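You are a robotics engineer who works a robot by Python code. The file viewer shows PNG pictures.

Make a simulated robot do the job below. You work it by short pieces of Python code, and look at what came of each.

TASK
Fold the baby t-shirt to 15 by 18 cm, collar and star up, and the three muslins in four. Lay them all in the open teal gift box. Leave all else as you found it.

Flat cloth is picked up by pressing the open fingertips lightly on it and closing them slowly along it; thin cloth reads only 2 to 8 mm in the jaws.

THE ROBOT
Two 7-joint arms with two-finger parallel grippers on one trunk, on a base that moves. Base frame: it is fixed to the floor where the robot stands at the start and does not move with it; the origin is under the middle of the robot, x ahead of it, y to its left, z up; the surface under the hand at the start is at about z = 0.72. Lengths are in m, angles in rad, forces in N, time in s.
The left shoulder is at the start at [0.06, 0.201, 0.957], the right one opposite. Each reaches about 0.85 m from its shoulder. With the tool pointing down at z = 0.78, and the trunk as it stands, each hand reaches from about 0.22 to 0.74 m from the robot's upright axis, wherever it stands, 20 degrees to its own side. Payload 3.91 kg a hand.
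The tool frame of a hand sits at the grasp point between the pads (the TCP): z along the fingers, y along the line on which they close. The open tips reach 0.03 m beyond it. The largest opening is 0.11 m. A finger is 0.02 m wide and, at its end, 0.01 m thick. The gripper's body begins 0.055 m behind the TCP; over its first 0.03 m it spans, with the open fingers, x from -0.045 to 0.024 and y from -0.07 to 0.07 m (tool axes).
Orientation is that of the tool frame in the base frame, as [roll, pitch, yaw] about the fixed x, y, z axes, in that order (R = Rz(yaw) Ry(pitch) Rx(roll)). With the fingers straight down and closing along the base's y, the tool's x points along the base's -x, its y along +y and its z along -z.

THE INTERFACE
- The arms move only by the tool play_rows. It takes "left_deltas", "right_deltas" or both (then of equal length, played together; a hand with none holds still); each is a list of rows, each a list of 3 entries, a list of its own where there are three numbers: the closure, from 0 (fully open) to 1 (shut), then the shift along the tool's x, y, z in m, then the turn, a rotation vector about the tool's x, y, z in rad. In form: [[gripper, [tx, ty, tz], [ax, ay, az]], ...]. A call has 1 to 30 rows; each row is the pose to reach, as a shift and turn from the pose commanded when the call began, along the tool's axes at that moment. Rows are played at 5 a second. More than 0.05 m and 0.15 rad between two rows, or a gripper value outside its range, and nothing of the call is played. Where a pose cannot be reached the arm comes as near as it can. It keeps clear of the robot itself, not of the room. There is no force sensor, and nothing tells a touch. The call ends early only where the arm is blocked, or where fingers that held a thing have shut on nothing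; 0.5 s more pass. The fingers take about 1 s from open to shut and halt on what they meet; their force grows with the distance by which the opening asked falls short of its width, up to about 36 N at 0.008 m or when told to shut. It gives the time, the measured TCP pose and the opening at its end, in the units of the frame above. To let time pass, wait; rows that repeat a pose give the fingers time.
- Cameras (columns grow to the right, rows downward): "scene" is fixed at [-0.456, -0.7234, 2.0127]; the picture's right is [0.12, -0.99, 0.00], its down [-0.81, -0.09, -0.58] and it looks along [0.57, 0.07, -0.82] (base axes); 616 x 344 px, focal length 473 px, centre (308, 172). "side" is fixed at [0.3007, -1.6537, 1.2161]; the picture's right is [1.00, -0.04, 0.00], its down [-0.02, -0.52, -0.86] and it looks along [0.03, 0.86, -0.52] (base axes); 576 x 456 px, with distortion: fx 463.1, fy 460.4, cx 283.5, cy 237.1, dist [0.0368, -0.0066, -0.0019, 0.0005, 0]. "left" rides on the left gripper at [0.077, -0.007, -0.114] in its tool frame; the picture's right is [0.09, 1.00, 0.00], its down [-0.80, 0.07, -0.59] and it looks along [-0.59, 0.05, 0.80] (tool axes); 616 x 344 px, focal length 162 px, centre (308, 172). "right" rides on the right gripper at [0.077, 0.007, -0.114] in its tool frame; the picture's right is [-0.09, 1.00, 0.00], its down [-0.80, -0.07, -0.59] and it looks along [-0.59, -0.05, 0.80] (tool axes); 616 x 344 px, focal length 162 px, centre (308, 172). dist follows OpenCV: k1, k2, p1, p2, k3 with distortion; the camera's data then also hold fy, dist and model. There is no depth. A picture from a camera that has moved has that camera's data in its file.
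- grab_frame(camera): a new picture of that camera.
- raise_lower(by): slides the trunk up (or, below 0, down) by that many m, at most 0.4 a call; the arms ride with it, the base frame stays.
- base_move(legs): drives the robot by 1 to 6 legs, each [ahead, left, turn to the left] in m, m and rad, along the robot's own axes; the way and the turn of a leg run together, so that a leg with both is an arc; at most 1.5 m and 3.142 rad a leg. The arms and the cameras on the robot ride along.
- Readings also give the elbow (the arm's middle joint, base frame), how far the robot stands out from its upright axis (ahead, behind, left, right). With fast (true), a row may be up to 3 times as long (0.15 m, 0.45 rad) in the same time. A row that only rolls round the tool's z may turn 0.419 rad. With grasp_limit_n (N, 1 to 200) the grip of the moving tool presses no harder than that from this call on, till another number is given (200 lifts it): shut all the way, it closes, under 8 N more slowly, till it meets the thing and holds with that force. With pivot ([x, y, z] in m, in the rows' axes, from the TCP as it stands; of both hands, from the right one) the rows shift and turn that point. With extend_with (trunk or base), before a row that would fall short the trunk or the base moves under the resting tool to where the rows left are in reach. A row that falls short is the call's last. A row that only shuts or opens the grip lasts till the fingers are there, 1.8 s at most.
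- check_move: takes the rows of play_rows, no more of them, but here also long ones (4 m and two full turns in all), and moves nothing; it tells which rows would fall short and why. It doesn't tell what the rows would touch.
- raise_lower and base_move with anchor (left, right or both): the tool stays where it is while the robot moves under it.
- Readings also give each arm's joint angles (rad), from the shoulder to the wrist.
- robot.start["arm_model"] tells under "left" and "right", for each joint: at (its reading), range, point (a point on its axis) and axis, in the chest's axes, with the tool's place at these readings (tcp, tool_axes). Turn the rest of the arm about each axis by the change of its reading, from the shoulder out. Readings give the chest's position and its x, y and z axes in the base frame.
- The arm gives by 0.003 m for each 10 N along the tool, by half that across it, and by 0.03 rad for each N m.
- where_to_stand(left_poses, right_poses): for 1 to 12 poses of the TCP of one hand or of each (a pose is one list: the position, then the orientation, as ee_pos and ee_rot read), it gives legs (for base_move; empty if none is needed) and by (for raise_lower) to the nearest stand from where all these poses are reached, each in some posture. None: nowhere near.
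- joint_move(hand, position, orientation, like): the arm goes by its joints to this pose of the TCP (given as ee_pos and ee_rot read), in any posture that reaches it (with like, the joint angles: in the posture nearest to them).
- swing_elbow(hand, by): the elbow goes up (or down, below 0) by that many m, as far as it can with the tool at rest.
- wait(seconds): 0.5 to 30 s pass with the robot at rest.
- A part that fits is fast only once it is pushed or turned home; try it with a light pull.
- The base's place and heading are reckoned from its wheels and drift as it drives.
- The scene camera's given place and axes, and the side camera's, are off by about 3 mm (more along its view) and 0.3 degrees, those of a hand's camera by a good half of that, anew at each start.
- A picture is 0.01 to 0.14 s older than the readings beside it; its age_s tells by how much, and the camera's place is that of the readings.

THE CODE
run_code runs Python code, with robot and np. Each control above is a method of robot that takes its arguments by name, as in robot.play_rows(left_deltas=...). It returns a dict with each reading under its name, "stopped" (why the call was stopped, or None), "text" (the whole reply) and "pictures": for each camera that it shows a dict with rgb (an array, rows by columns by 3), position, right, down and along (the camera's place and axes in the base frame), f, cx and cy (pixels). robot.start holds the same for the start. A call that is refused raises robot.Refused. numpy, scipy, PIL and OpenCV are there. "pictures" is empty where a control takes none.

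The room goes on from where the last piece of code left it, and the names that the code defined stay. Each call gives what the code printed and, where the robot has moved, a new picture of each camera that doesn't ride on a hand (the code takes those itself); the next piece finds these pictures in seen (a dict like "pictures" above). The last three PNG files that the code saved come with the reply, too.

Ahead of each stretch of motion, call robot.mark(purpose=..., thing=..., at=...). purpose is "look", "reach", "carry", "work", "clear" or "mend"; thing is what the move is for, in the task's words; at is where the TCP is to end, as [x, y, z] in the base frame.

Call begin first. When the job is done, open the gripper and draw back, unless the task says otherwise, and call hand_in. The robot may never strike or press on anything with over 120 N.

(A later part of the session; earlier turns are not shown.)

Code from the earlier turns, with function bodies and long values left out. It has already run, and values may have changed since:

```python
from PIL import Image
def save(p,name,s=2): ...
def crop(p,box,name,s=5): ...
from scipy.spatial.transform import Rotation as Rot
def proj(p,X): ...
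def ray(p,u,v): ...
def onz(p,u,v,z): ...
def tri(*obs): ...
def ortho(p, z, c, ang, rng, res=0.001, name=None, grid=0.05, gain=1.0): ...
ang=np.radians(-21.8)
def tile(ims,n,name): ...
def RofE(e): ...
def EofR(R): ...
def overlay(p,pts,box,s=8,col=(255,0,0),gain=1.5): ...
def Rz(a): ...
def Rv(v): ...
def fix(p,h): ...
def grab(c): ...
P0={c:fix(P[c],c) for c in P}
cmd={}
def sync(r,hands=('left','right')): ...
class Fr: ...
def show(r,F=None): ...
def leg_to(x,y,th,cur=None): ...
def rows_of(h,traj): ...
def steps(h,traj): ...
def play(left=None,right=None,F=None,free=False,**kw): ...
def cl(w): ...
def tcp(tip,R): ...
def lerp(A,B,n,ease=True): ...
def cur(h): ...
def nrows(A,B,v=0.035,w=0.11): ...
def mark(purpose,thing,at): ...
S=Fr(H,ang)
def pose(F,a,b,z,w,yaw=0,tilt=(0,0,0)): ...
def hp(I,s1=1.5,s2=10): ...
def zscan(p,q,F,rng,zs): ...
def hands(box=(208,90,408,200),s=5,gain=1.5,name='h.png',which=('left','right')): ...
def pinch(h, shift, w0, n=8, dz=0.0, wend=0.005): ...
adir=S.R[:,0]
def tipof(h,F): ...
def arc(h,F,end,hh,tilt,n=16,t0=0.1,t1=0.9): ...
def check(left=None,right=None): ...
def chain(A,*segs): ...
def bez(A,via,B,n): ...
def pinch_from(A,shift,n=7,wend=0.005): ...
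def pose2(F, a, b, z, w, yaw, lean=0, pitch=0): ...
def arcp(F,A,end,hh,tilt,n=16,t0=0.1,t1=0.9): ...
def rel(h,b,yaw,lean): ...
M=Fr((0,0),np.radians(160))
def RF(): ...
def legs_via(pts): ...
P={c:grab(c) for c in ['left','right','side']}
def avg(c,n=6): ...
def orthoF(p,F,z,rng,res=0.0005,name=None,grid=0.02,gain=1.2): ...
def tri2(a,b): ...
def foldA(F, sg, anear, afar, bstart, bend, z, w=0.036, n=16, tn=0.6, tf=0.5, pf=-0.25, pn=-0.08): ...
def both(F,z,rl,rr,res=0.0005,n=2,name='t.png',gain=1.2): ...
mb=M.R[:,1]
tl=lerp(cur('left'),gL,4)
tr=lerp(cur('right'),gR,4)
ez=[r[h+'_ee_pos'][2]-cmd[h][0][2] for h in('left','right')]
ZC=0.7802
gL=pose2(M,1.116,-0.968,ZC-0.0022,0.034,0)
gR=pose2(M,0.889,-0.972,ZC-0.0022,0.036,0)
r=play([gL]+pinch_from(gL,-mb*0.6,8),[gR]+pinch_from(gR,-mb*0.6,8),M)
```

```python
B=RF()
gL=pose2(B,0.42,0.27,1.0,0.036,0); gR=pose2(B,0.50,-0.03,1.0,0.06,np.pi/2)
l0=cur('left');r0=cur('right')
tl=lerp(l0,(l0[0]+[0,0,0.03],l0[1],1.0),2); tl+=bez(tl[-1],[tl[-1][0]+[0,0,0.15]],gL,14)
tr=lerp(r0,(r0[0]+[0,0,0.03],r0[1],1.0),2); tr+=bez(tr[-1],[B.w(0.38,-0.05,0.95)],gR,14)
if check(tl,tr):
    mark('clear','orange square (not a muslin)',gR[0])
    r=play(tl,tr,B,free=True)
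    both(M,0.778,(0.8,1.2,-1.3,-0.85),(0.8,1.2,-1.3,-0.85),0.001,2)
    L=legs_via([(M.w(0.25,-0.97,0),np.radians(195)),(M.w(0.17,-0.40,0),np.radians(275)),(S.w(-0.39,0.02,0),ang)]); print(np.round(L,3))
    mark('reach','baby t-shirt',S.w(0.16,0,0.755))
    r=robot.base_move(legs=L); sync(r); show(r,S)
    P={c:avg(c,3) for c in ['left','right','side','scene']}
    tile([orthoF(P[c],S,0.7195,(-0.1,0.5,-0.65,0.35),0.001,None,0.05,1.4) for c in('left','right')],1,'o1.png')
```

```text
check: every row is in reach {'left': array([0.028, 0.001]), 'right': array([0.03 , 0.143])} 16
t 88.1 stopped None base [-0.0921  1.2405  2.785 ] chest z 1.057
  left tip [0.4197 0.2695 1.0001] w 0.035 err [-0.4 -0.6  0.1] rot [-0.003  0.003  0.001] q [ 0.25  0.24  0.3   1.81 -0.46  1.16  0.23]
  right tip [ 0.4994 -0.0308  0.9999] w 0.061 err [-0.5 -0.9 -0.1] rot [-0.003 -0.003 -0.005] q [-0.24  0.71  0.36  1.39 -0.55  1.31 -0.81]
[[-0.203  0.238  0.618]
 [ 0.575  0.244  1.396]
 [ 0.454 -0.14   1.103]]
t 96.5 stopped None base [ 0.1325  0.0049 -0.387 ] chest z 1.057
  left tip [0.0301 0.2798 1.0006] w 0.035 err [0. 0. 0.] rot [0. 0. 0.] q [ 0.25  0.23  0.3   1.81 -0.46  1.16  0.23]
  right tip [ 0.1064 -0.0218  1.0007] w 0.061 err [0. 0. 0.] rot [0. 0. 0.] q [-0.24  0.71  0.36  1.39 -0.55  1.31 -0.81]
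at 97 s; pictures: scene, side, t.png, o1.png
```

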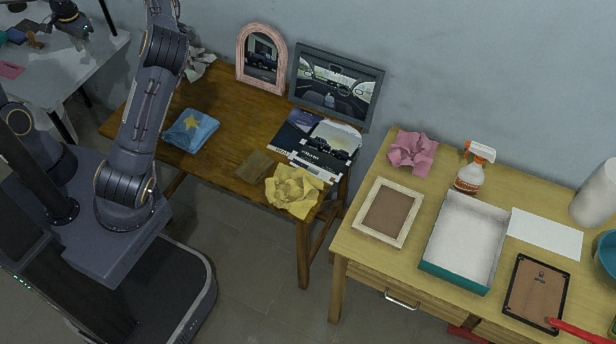

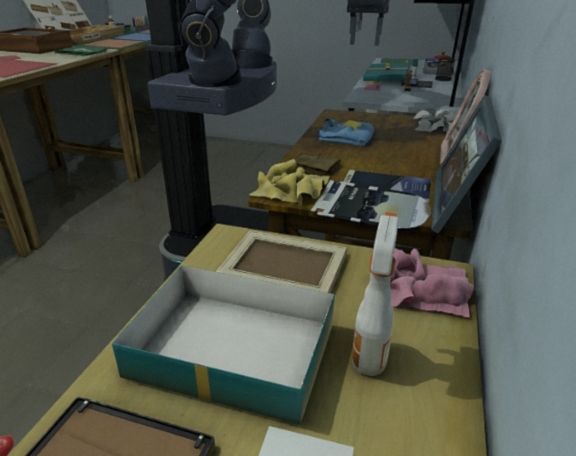

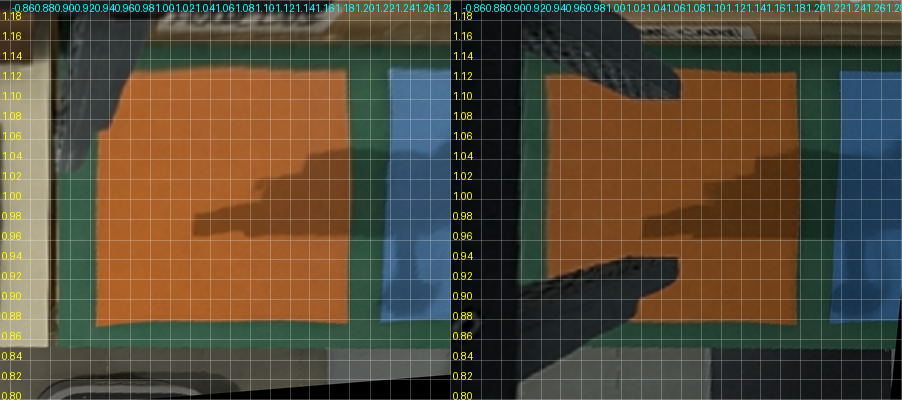

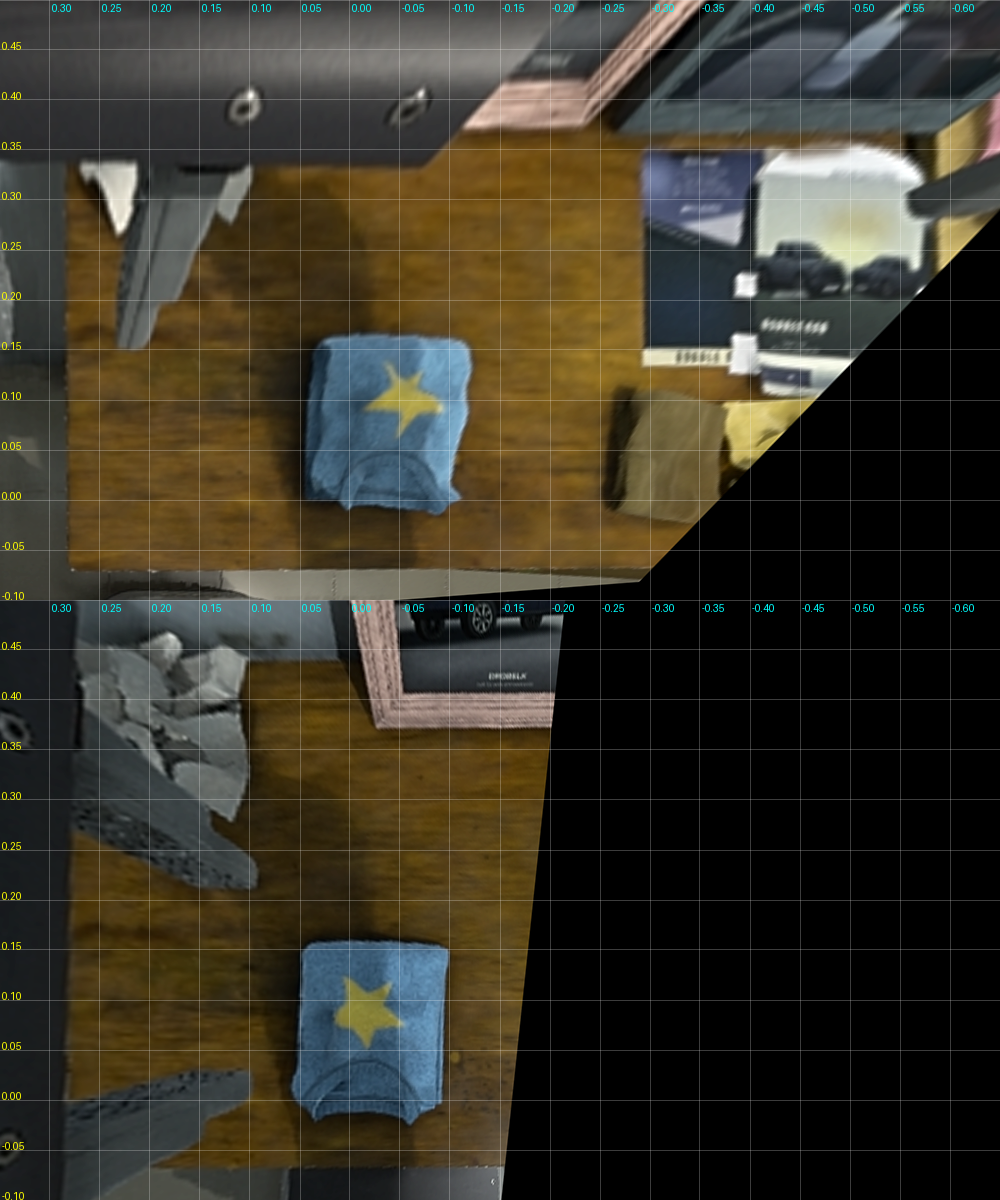

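```python
mark('reach','baby t-shirt',S.w(0.144,-0.026,0.755))
r=robot.raise_lower(by=-0.10); sync(r); show(r,S)
gR=pose2(S,0.144,-0.026,0.772,0.046,np.pi/2-0.02)
tr=lerp(cur('right'),gR,6)
if check(None,tr):
    r=play(None,tr,S,free=True)
    P['right']=avg('right',3); P['left']=avg('left',3)
    tile([orthoF(P['right'],S,0.731,(-0.04,0.22,-0.14,0.1),0.0004,None,0.02,1.4),orthoF(P['left'],S,0.731,(-0.04,0.22,-0.14,0.1),0.0004,None,0.02,1.4)],2,'t.png')
```

```text
t 98.3 stopped None base [ 0.1325  0.0048 -0.387 ] chest z 0.957
  left tip [0.0312 0.2795 0.9014] w 0.035 err [0. 0. 0.] rot [0. 0. 0.] q [ 0.25  0.23  0.29  1.8  -0.46  1.16  0.23]
  right tip [ 0.1072 -0.0215  0.9012] w 0.061 err [0. 0. 0.] rot [0. 0. 0.] q [-0.24  0.71  0.36  1.39 -0.55  1.31 -0.81]
check: every row is in reach {'right': array([0.028, 0.001])} 6
t 100.1 stopped None base [ 0.1325  0.0048 -0.387 ] chest z 0.957
  left tip [0.0308 0.2797 0.9007] w 0.035 err [-0.3  0.2 -0.7] rot [ 0.001  0.002 -0.   ] q [ 0.25  0.23  0.29  1.81 -0.46  1.16  0.23]
  right tip [ 0.1434 -0.0262  0.7712] w 0.046 err [-0.5 -0.3 -0.8] rot [0.003 0.003 0.004] q [-0.18  0.95  0.28  1.38 -0.64  1.06 -0.82]
at 100 s; pictures: scene, side, t.png
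```

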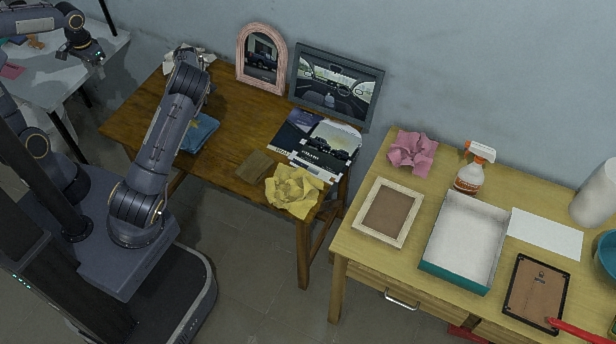

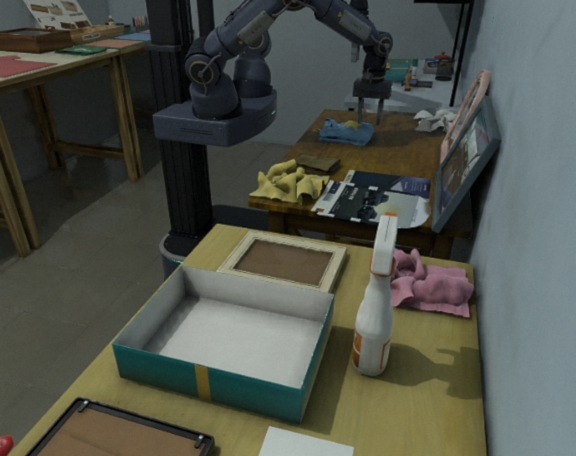

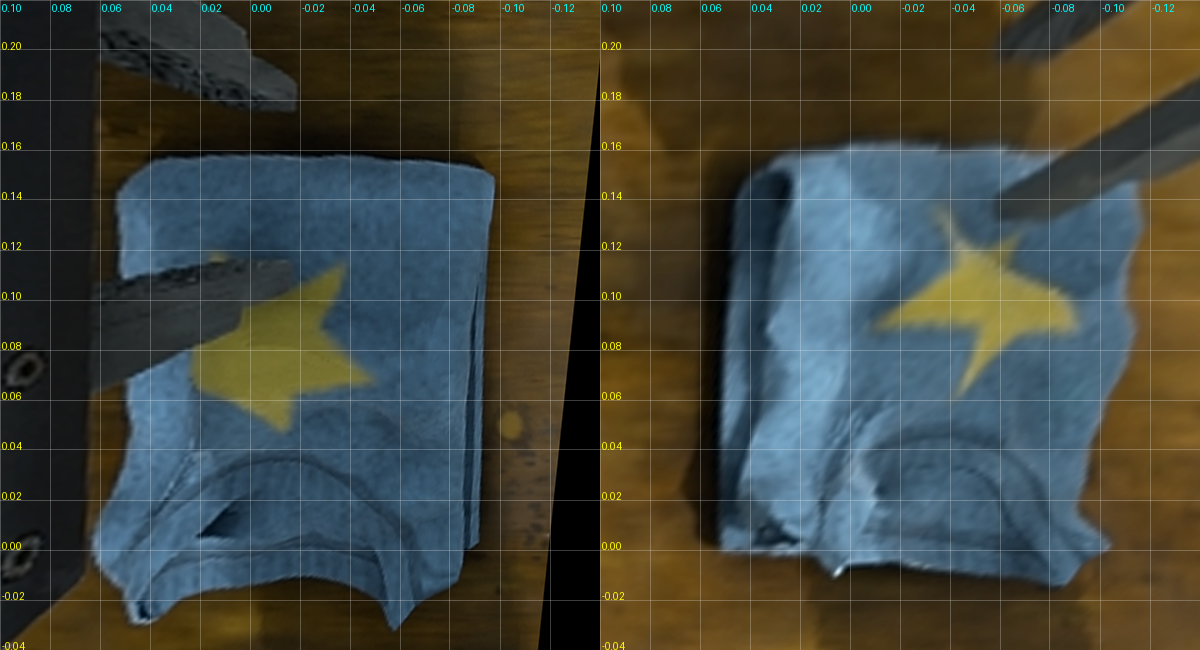

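```python
gR=pose2(S,0.143,-0.025,0.7248,0.046,np.pi/2-0.02)
r=play(None,lerp(cur('right'),gR,5),S)
ez=r['right_ee_pos'][2]-cmd['right'][0][2]
hands(which=('right',),name='c1.png')
g2=(gR[0]+[0,0,ez-0.002],gR[1],gR[2])
if ez>0.0008:
    r=play(None,pinch_from(g2,-adir*0.85,10,0.012),S)
    hands((108,20,508,220),3,1.4,which=('right',))
```

```text
t 101.5 stopped None base [ 0.1325  0.0048 -0.387 ] chest z 0.957
  left tip [0.0307 0.2797 0.9006] w 0.035 err [-0.5  0.1 -0.8] rot [0. 0. 0.] q [ 0.25  0.23  0.29  1.81 -0.46  1.16  0.23]
  right tip [ 0.1433 -0.0251  0.7278] w 0.046 err [0.2 0.  3. ] rot [-0.003 -0.003 -0.005] q [-0.18  1.02  0.24  1.39 -0.67  0.97 -0.79]
t 110.3 stopped None base [ 0.1326  0.0048 -0.387 ] chest z 0.957
  left tip [0.0309 0.2798 0.9006] w 0.035 err [-0.2  0.2 -0.8] rot [ 0.001  0.002 -0.   ] q [ 0.25  0.23  0.29  1.81 -0.46  1.16  0.23]
  right tip [ 0.1302 -0.0249  0.728 ] w 0.007 err [ 1.4 -0.   2.2] rot [ 0.    -0.007 -0.003] q [-0.18  1.    0.24  1.46 -0.68  0.93 -0.76]
at 111 s; pictures: scene, side, c1.png, h.png
```

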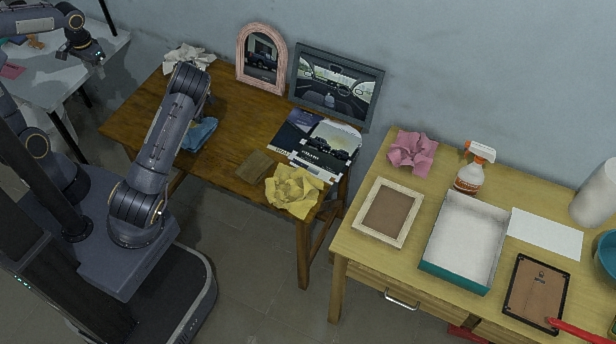

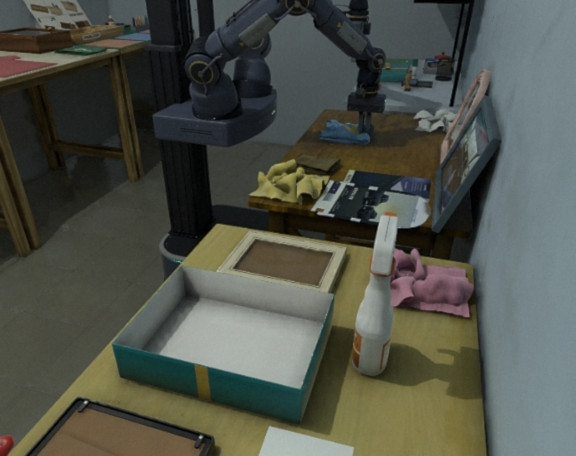

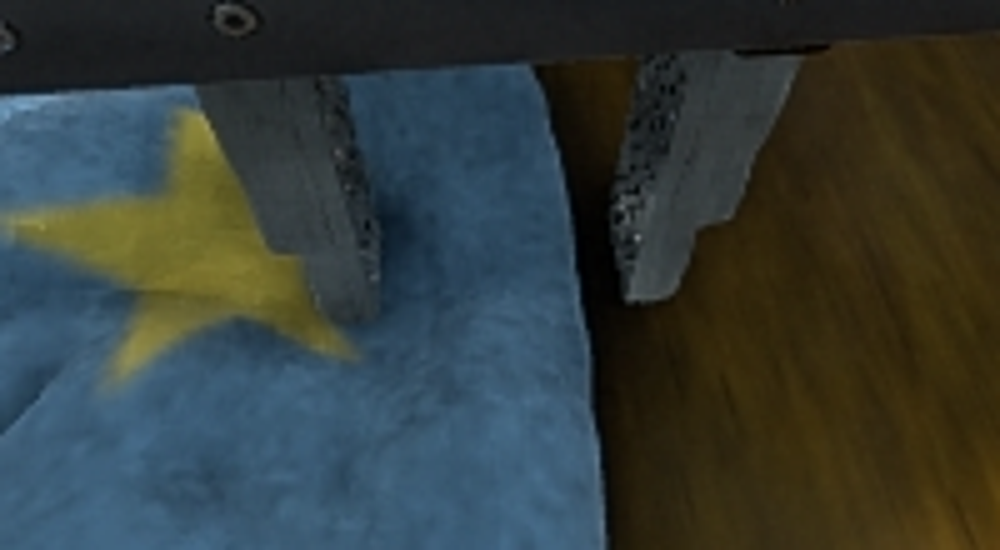

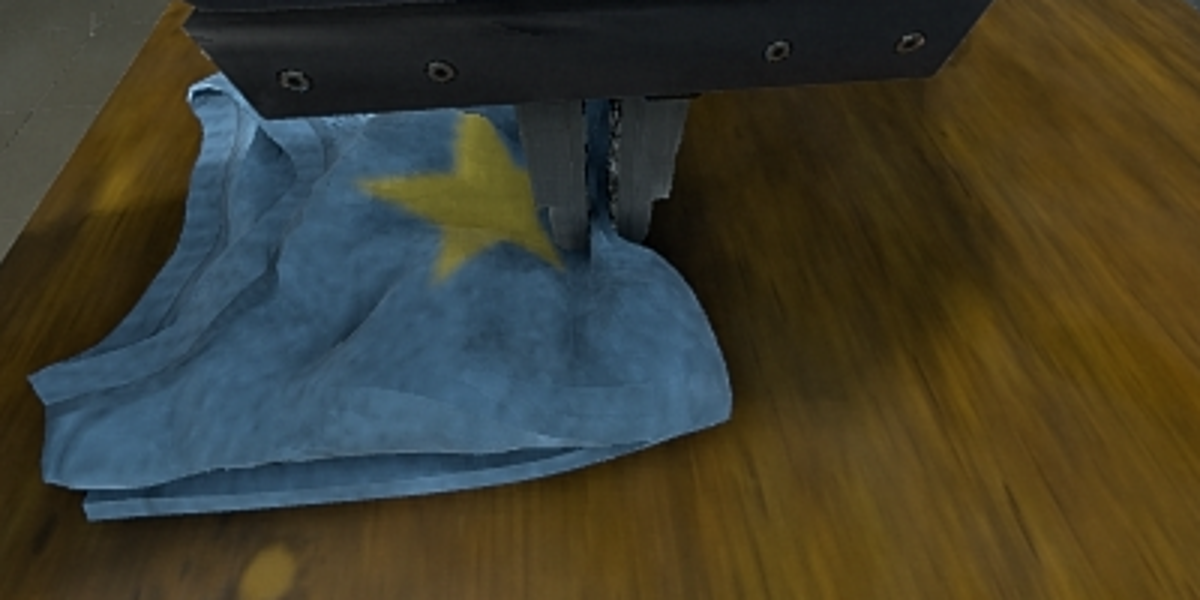

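```python
X0=Fr((0.246,-1.119),np.radians(-19.6))
print('dustpan',np.round(X0.l(onz(P0['scene'],1345/3,1000/3,0)),3),np.round(X0.l(onz(P0['scene'],1440/3,1030/3,0)),3))
t1=bez(cur('right'),[S.w(0.13,-0.025,0.84)],pose2(S,0.05,-0.03,0.90,0,np.pi/2-0.02),8)
t2=bez(t1[-1],[S.w(0.04,-0.04,0.99)],pose2(S,0.16,-0.08,0.97,0,0),15)
if check(None,t1+t2):
    mark('carry','baby t-shirt',X0.w(0.06,-0.055,0.745))
    r=play(None,t1+t2,S,free=True)
    P['left']=grab('left');P['side']=grab('side');P['scene']=grab('scene')
    crop(P['side'],(280,0,460,180),'c1.png',6); crop(P['scene'],(140,20,320,180),'c2.png',6)
    Image.fromarray(P['left']['rgb']).rotate(180).resize((1232,688),Image.BICUBIC).save('left.png')
```

```text
dustpan [-0.002 -0.13   0.   ] [ 0.016 -0.259  0.   ]
check: every row is in reach {'right': array([0.031, 0.133])} 23
t 120.2 stopped None base [ 0.1325  0.0048 -0.387 ] chest z 0.957
  left tip [0.0309 0.2796 0.9007] w 0.035 err [-0.3  0.1 -0.7] rot [ 0.001  0.002 -0.   ] q [ 0.25  0.23  0.29  1.81 -0.46  1.16  0.23]
  right tip [ 0.1595 -0.0795  0.9698] w 0.0063 err [-0.6  0.5 -0.2] rot [-0.002 -0.003 -0.005] q [-0.36  0.7   0.02  1.08 -0.34  1.5   0.42]
at 122 s; pictures: scene, side, c1.png, c2.png, left.png
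```

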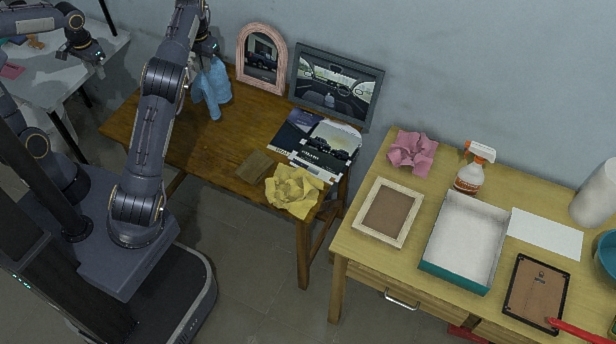

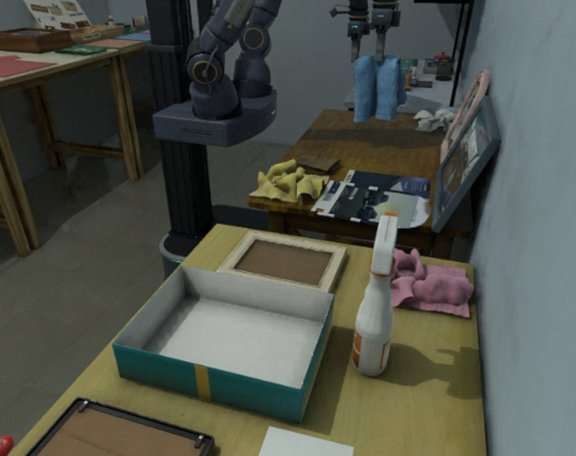

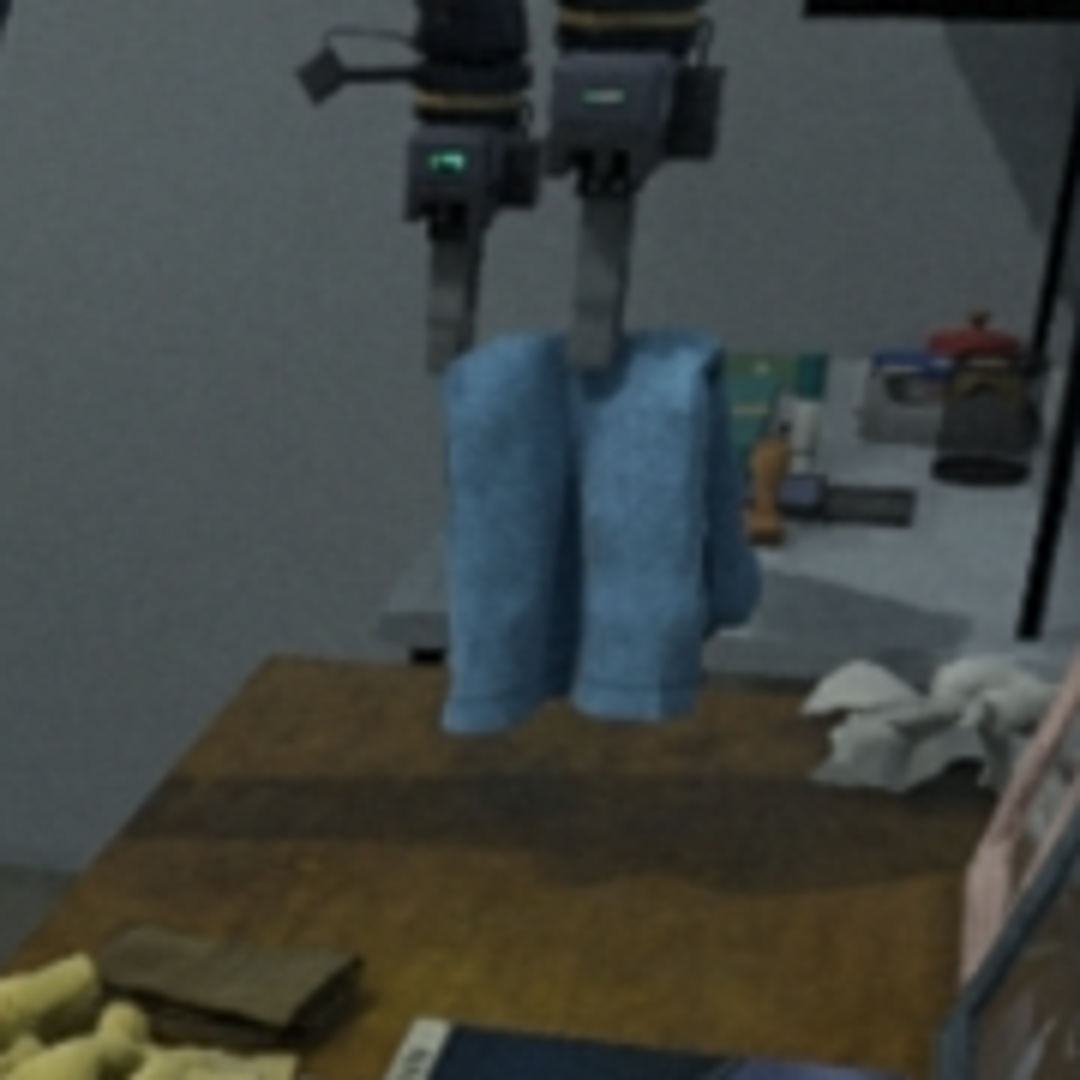

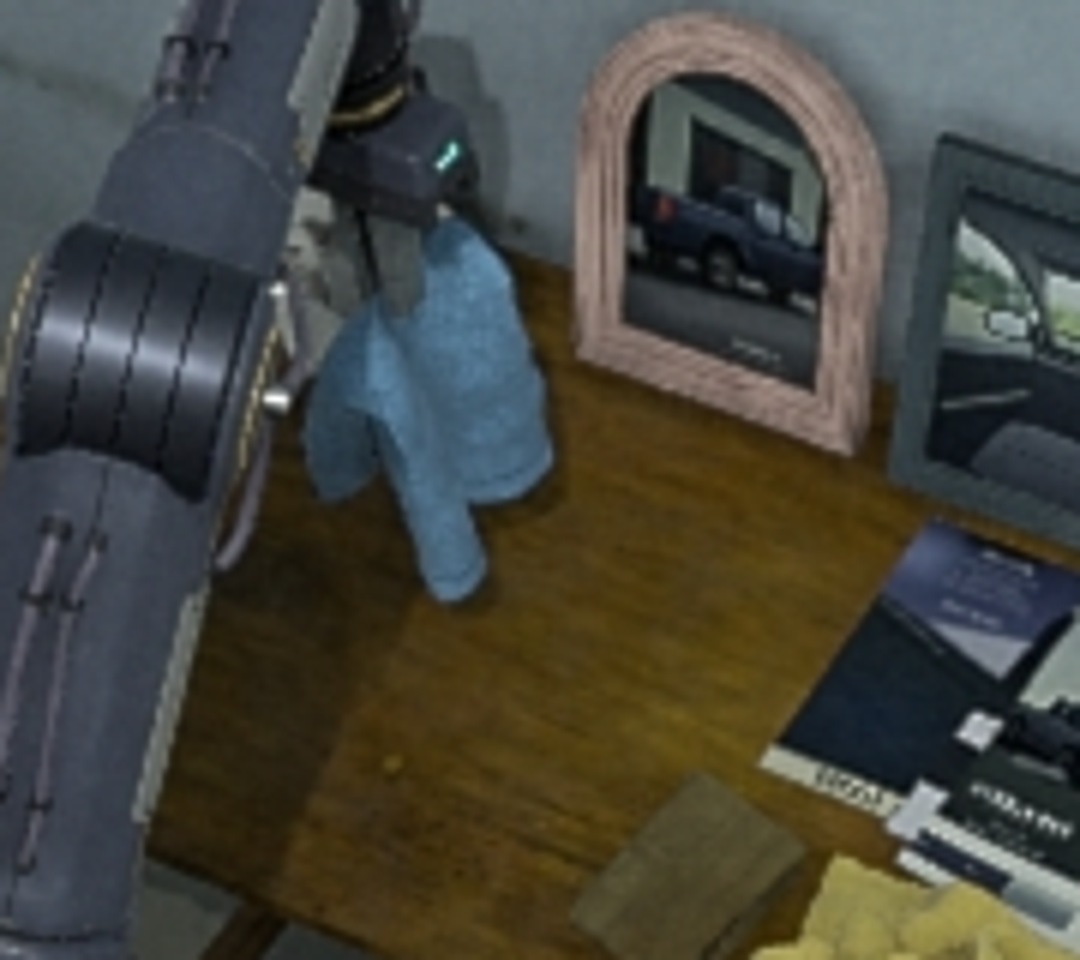

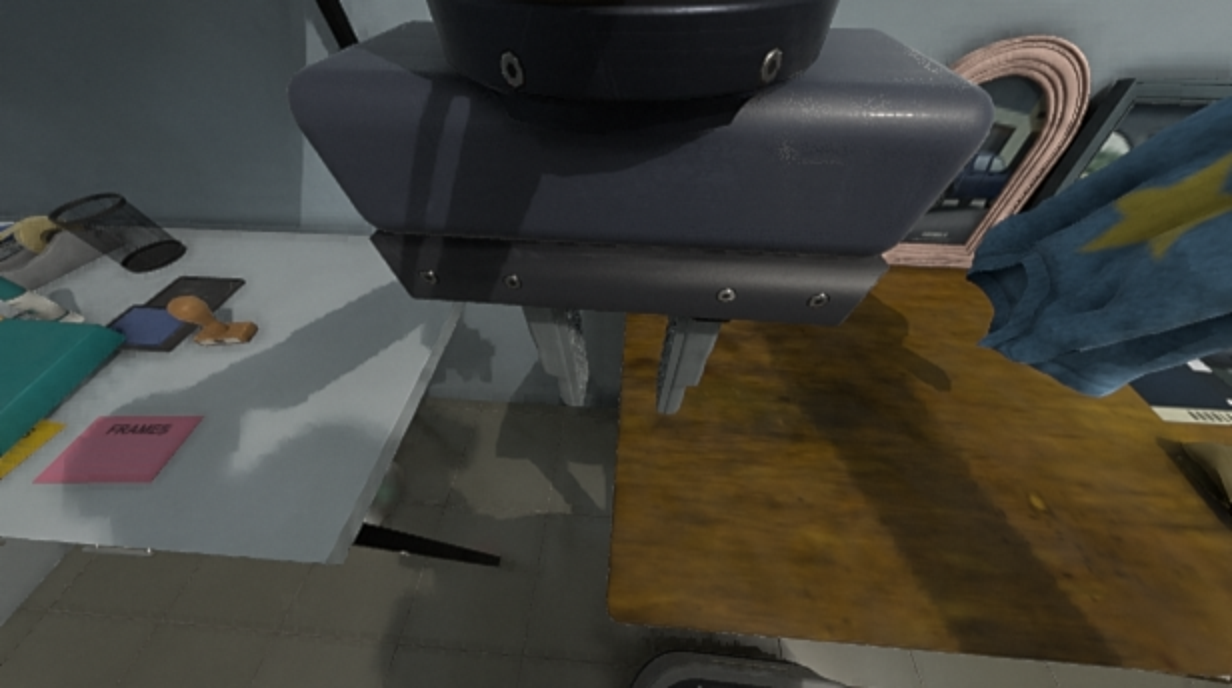

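```python
def drifted(F,ct,co,th):
    c=Rz(th)[:2,:2]@(F.c-ct[:2])+co[:2]; return Fr(c,F.ang+th)
X1=drifted(X0,S.w(0.052,-0.091,0),S.w(0.042,-0.105,0),np.radians(-1.9))
L=legs_via([(X1.w(-0.54,0.24,0),X1.ang)]); print(np.round(L,3))
r=robot.base_move(legs=L); sync(r); show(r,X1)
P={c:avg(c,3) for c in ['left','right','side','scene']}
tile([orthoF(P[c],X1,0.758,(-0.22,0.3,-0.25,0.45),0.0007,None,0.05,1.2) for c in('left','right')],2,'t.png')
crop(P['side'],(90,60,500,430),'c1.png',3)
```

```text
[[-0.058 -0.781  0.012]]
t 126.4 stopped None base [-0.216  -0.7056 -0.385 ] chest z 0.957
  left tip [-0.1189  0.4945  0.9001] w 0.035 err [0. 0. 0.] rot [0. 0. 0.] q [ 0.25  0.23  0.29  1.81 -0.46  1.16  0.23]
  right tip [0.0089 0.1348 0.97  ] w 0.0063 err [0. 0. 0.] rot [0. 0. 0.] q [-0.36  0.69  0.02  1.08 -0.34  1.5   0.42]
at 128 s; pictures: scene, side, t.png, c1.png
```

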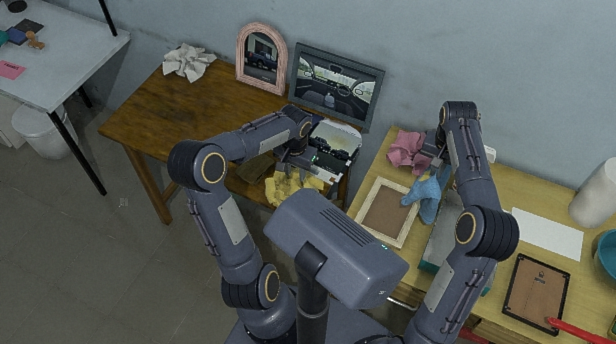

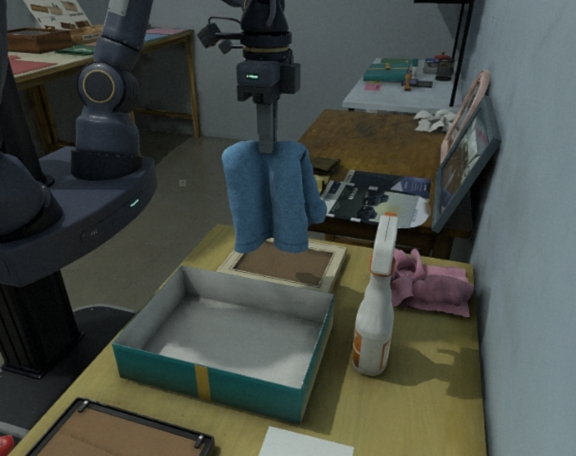

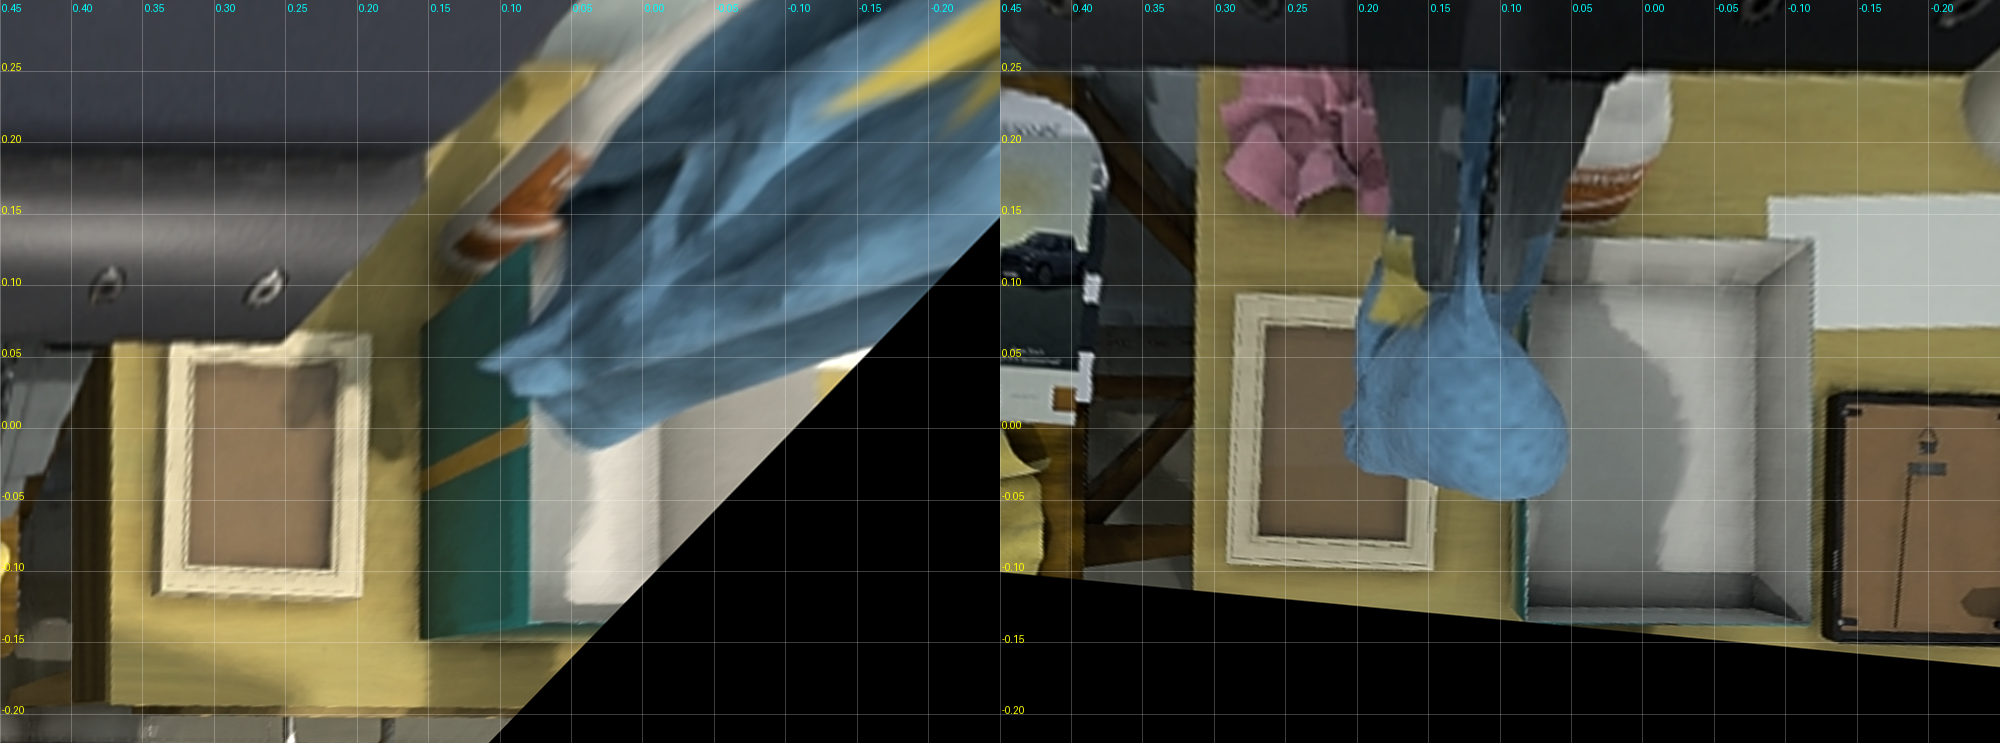

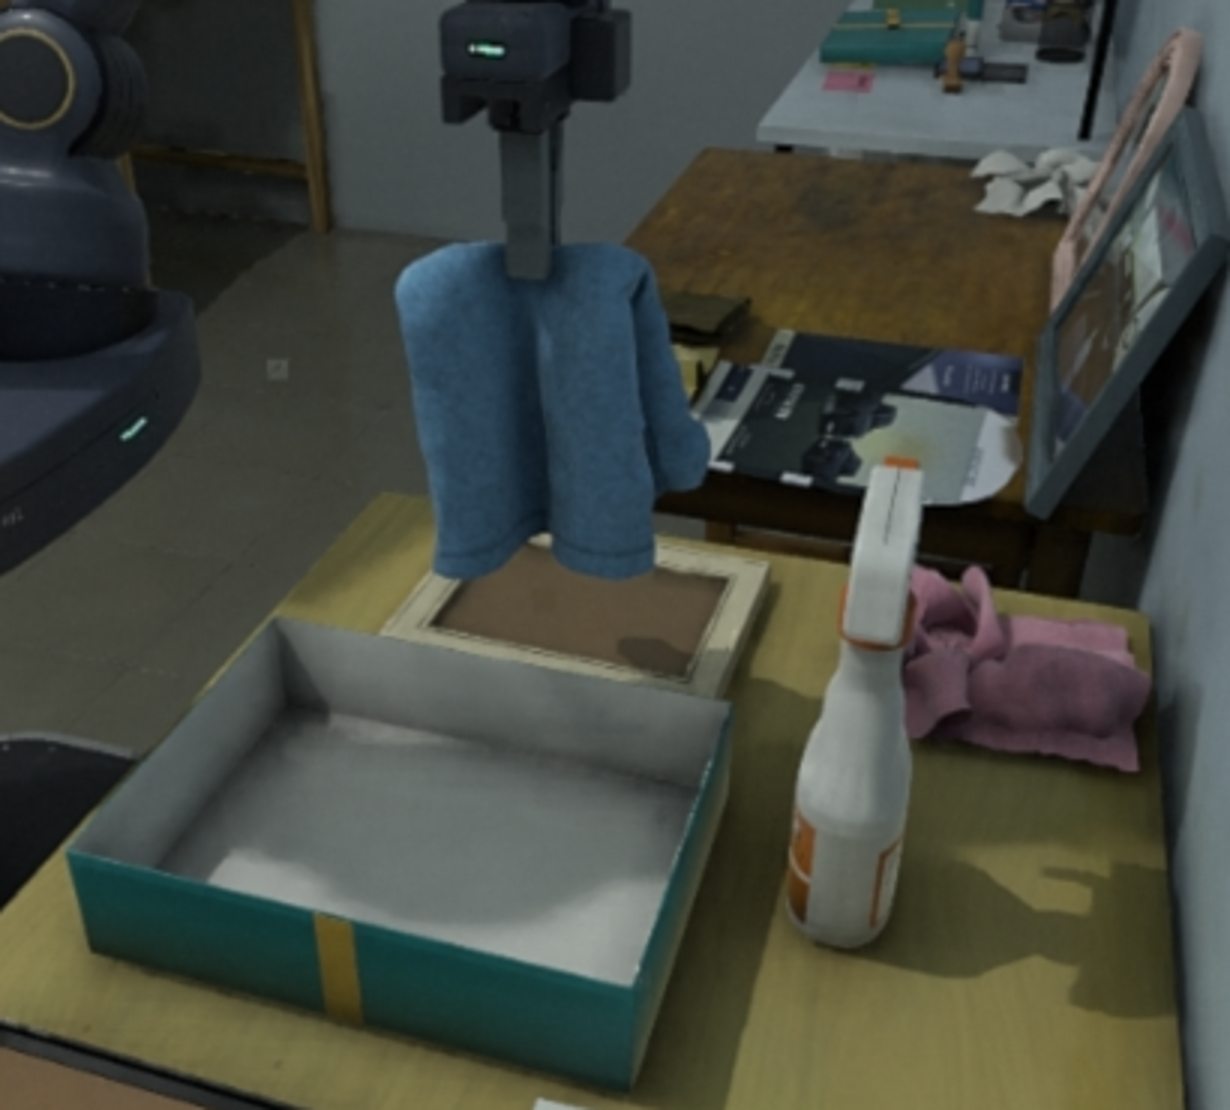

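```python
X=Fr(X1.w(-0.002,-0.019,0),X1.ang-np.radians(0.7))
from scipy.interpolate import CubicSpline, PchipInterpolator
def spline(A,keys,n,ease=0.5):
    # keys: poses; even speed along a smooth curve through them
    K=[A]+list(keys); p=np.array([k[0] for k in K])
    rv=np.array([Rot.from_matrix(A[1].T@k[1]).as_rotvec() for k in K]); g=np.array([k[2] for k in K])
    d=np.maximum(np.linalg.norm(np.diff(p,axis=0),axis=1),0.25*np.linalg.norm(np.diff(rv,axis=0),axis=1))+1e-4
    t=np.r_[0,np.cumsum(d)]; t/=t[-1]
    f=PchipInterpolator(t,np.c_[p,rv,g]); out=[]
    for i in range(1,n+1):
        s=i/n; s=(1-ease)*s+ease*(0.5-0.5*np.cos(np.pi*s)); v=f(s)
        out.append((v[:3],A[1]@Rv(v[3:6]),float(v[6])))
    return out
a_=0.048
keys=[pose2(X,a_,0.162,0.91,0,0),pose2(X,a_,0.135,0.882,0,0),pose2(X,a_,0.07,0.858,0,0),pose2(X,a_,0.01,0.805,0,0),pose2(X,a_,-0.04,0.745,0,0),pose2(X,a_,-0.061,0.711,0,0)]
tr=spline(cur('right'),keys,22)
if check(None,tr):
    mark('carry','baby t-shirt',tr[-1][0])
    r=play(None,tr,X,free=True)
    P={c:grab(c) for c in ['right','side']}
    orthoF(P['right'],X,0.71,(-0.08,0.16,-0.13,0.16),0.0003,'t.png',0.02,1.3)
    crop(P['side'],(100,200,360,430),'c1.png',4)
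```

```text
check: every row is in reach {'right': array([0.022, 0.002])} 22
t 132.5 stopped None base [-0.216  -0.7057 -0.385 ] chest z 0.957
  left tip [-0.1234  0.5112  0.9004] w 0.035 err [-0.2 -0.8  0.3] rot [-0.    -0.001 -0.   ] q [ 0.25  0.23  0.29  1.81 -0.46  1.16  0.23]
  right tip [ 0.048  -0.0619  0.7116] w 0.0065 err [-0.1 -0.9  0.6] rot [-0.001 -0.002 -0.002] q [ 0.16  0.95 -0.05  1.2  -0.37  0.95  0.02]
at 133 s; pictures: scene, side, t.png, c1.png
```

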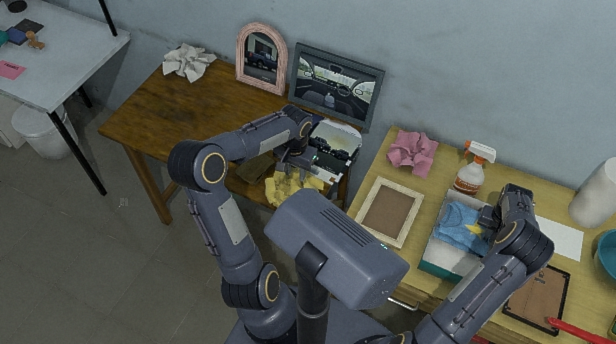

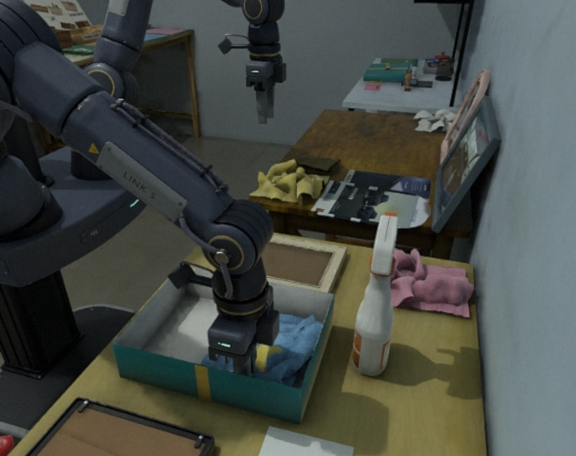

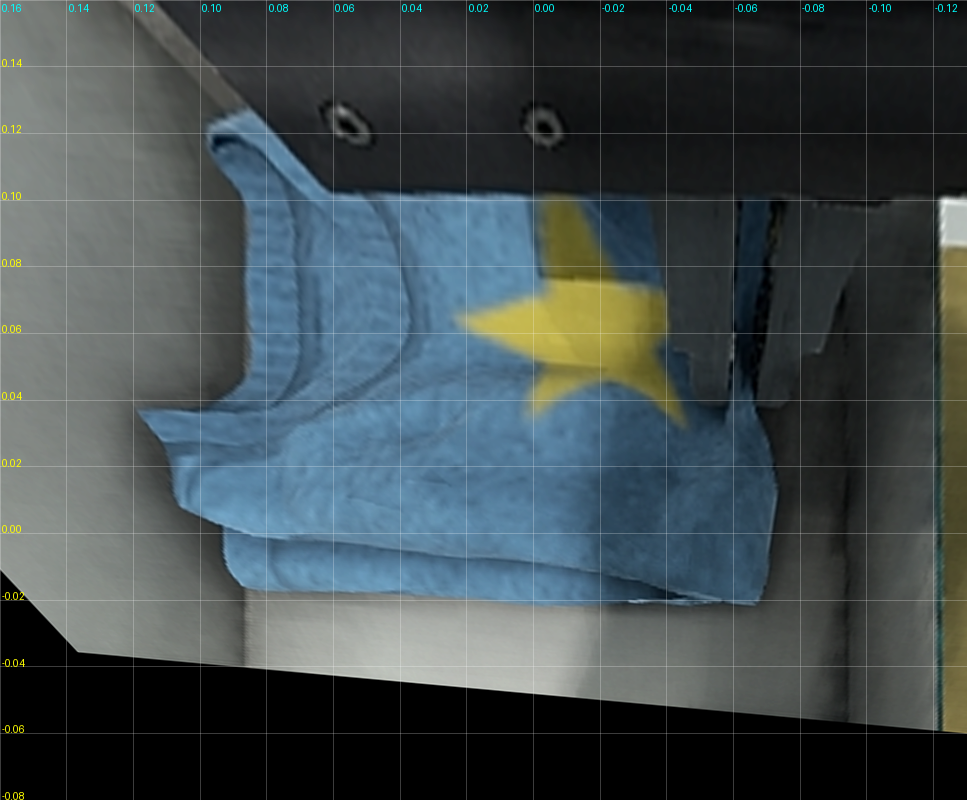

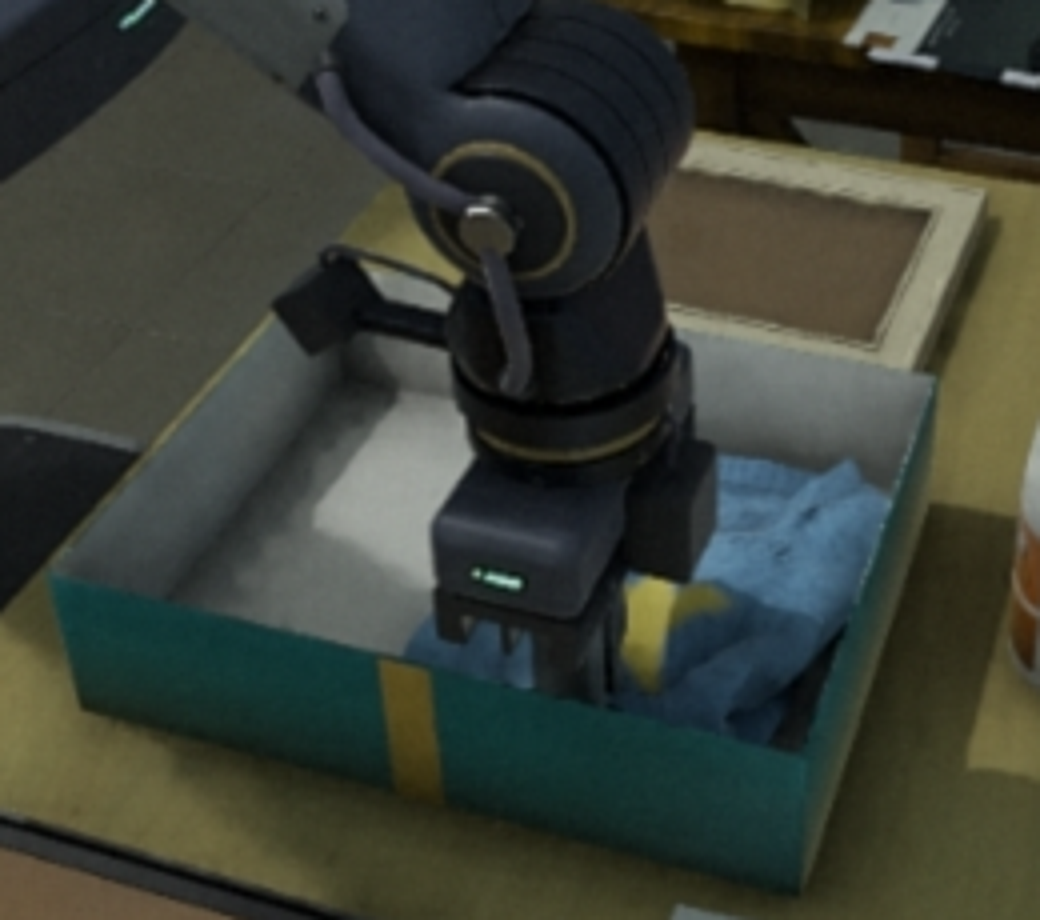

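```python
tr=chain(cur('right'),(pose2(X,0.050,-0.070,0.711,0,0),2),(pose2(X,0.050,-0.063,0.715,0.022,0),3,False),(pose2(X,0.050,-0.061,0.745,0.026,0),3,False))
tr+=bez(tr[-1],[X.w(0.04,-0.06,0.86)],pose2(X,-0.005,0.04,0.88,0.036,0),7)
if check(None,tr):
    mark('clear','baby t-shirt',tr[-1][0])
    r=play(None,tr,X,free=True)
    P={c:avg(c,3) for c in ['right','side','scene','left']}
    tile([orthoF(P['right'],X,0.71,(-0.15,0.16,-0.13,0.13),0.0004,None,0.02,1.3),orthoF(P['scene'],X0,0.71,(-0.15,0.16,-0.13,0.13),0.0004,None,0.02,1.3)],2,'t.png')
    crop(P['side'],(100,200,500,430),'c1.png',4)
```

```text
check: every row is in reach {'right': array([0.034, 0.001])} 15
t 136.1 stopped None base [-0.216  -0.7057 -0.385 ] chest z 0.957
  left tip [-0.1232  0.5113  0.9003] w 0.035 err [-0.  -0.8  0.2] rot [0. 0. 0.] q [ 0.25  0.23  0.29  1.81 -0.46  1.16  0.23]
  right tip [-0.0046  0.0403  0.8797] w 0.0365 err [ 0.3  0.4 -0.3] rot [-0.002 -0.001  0.002] q [-0.13  0.6  -0.03  1.39 -0.36  1.2   0.24]
at 136 s; pictures: scene, side, t.png, c1.png
```

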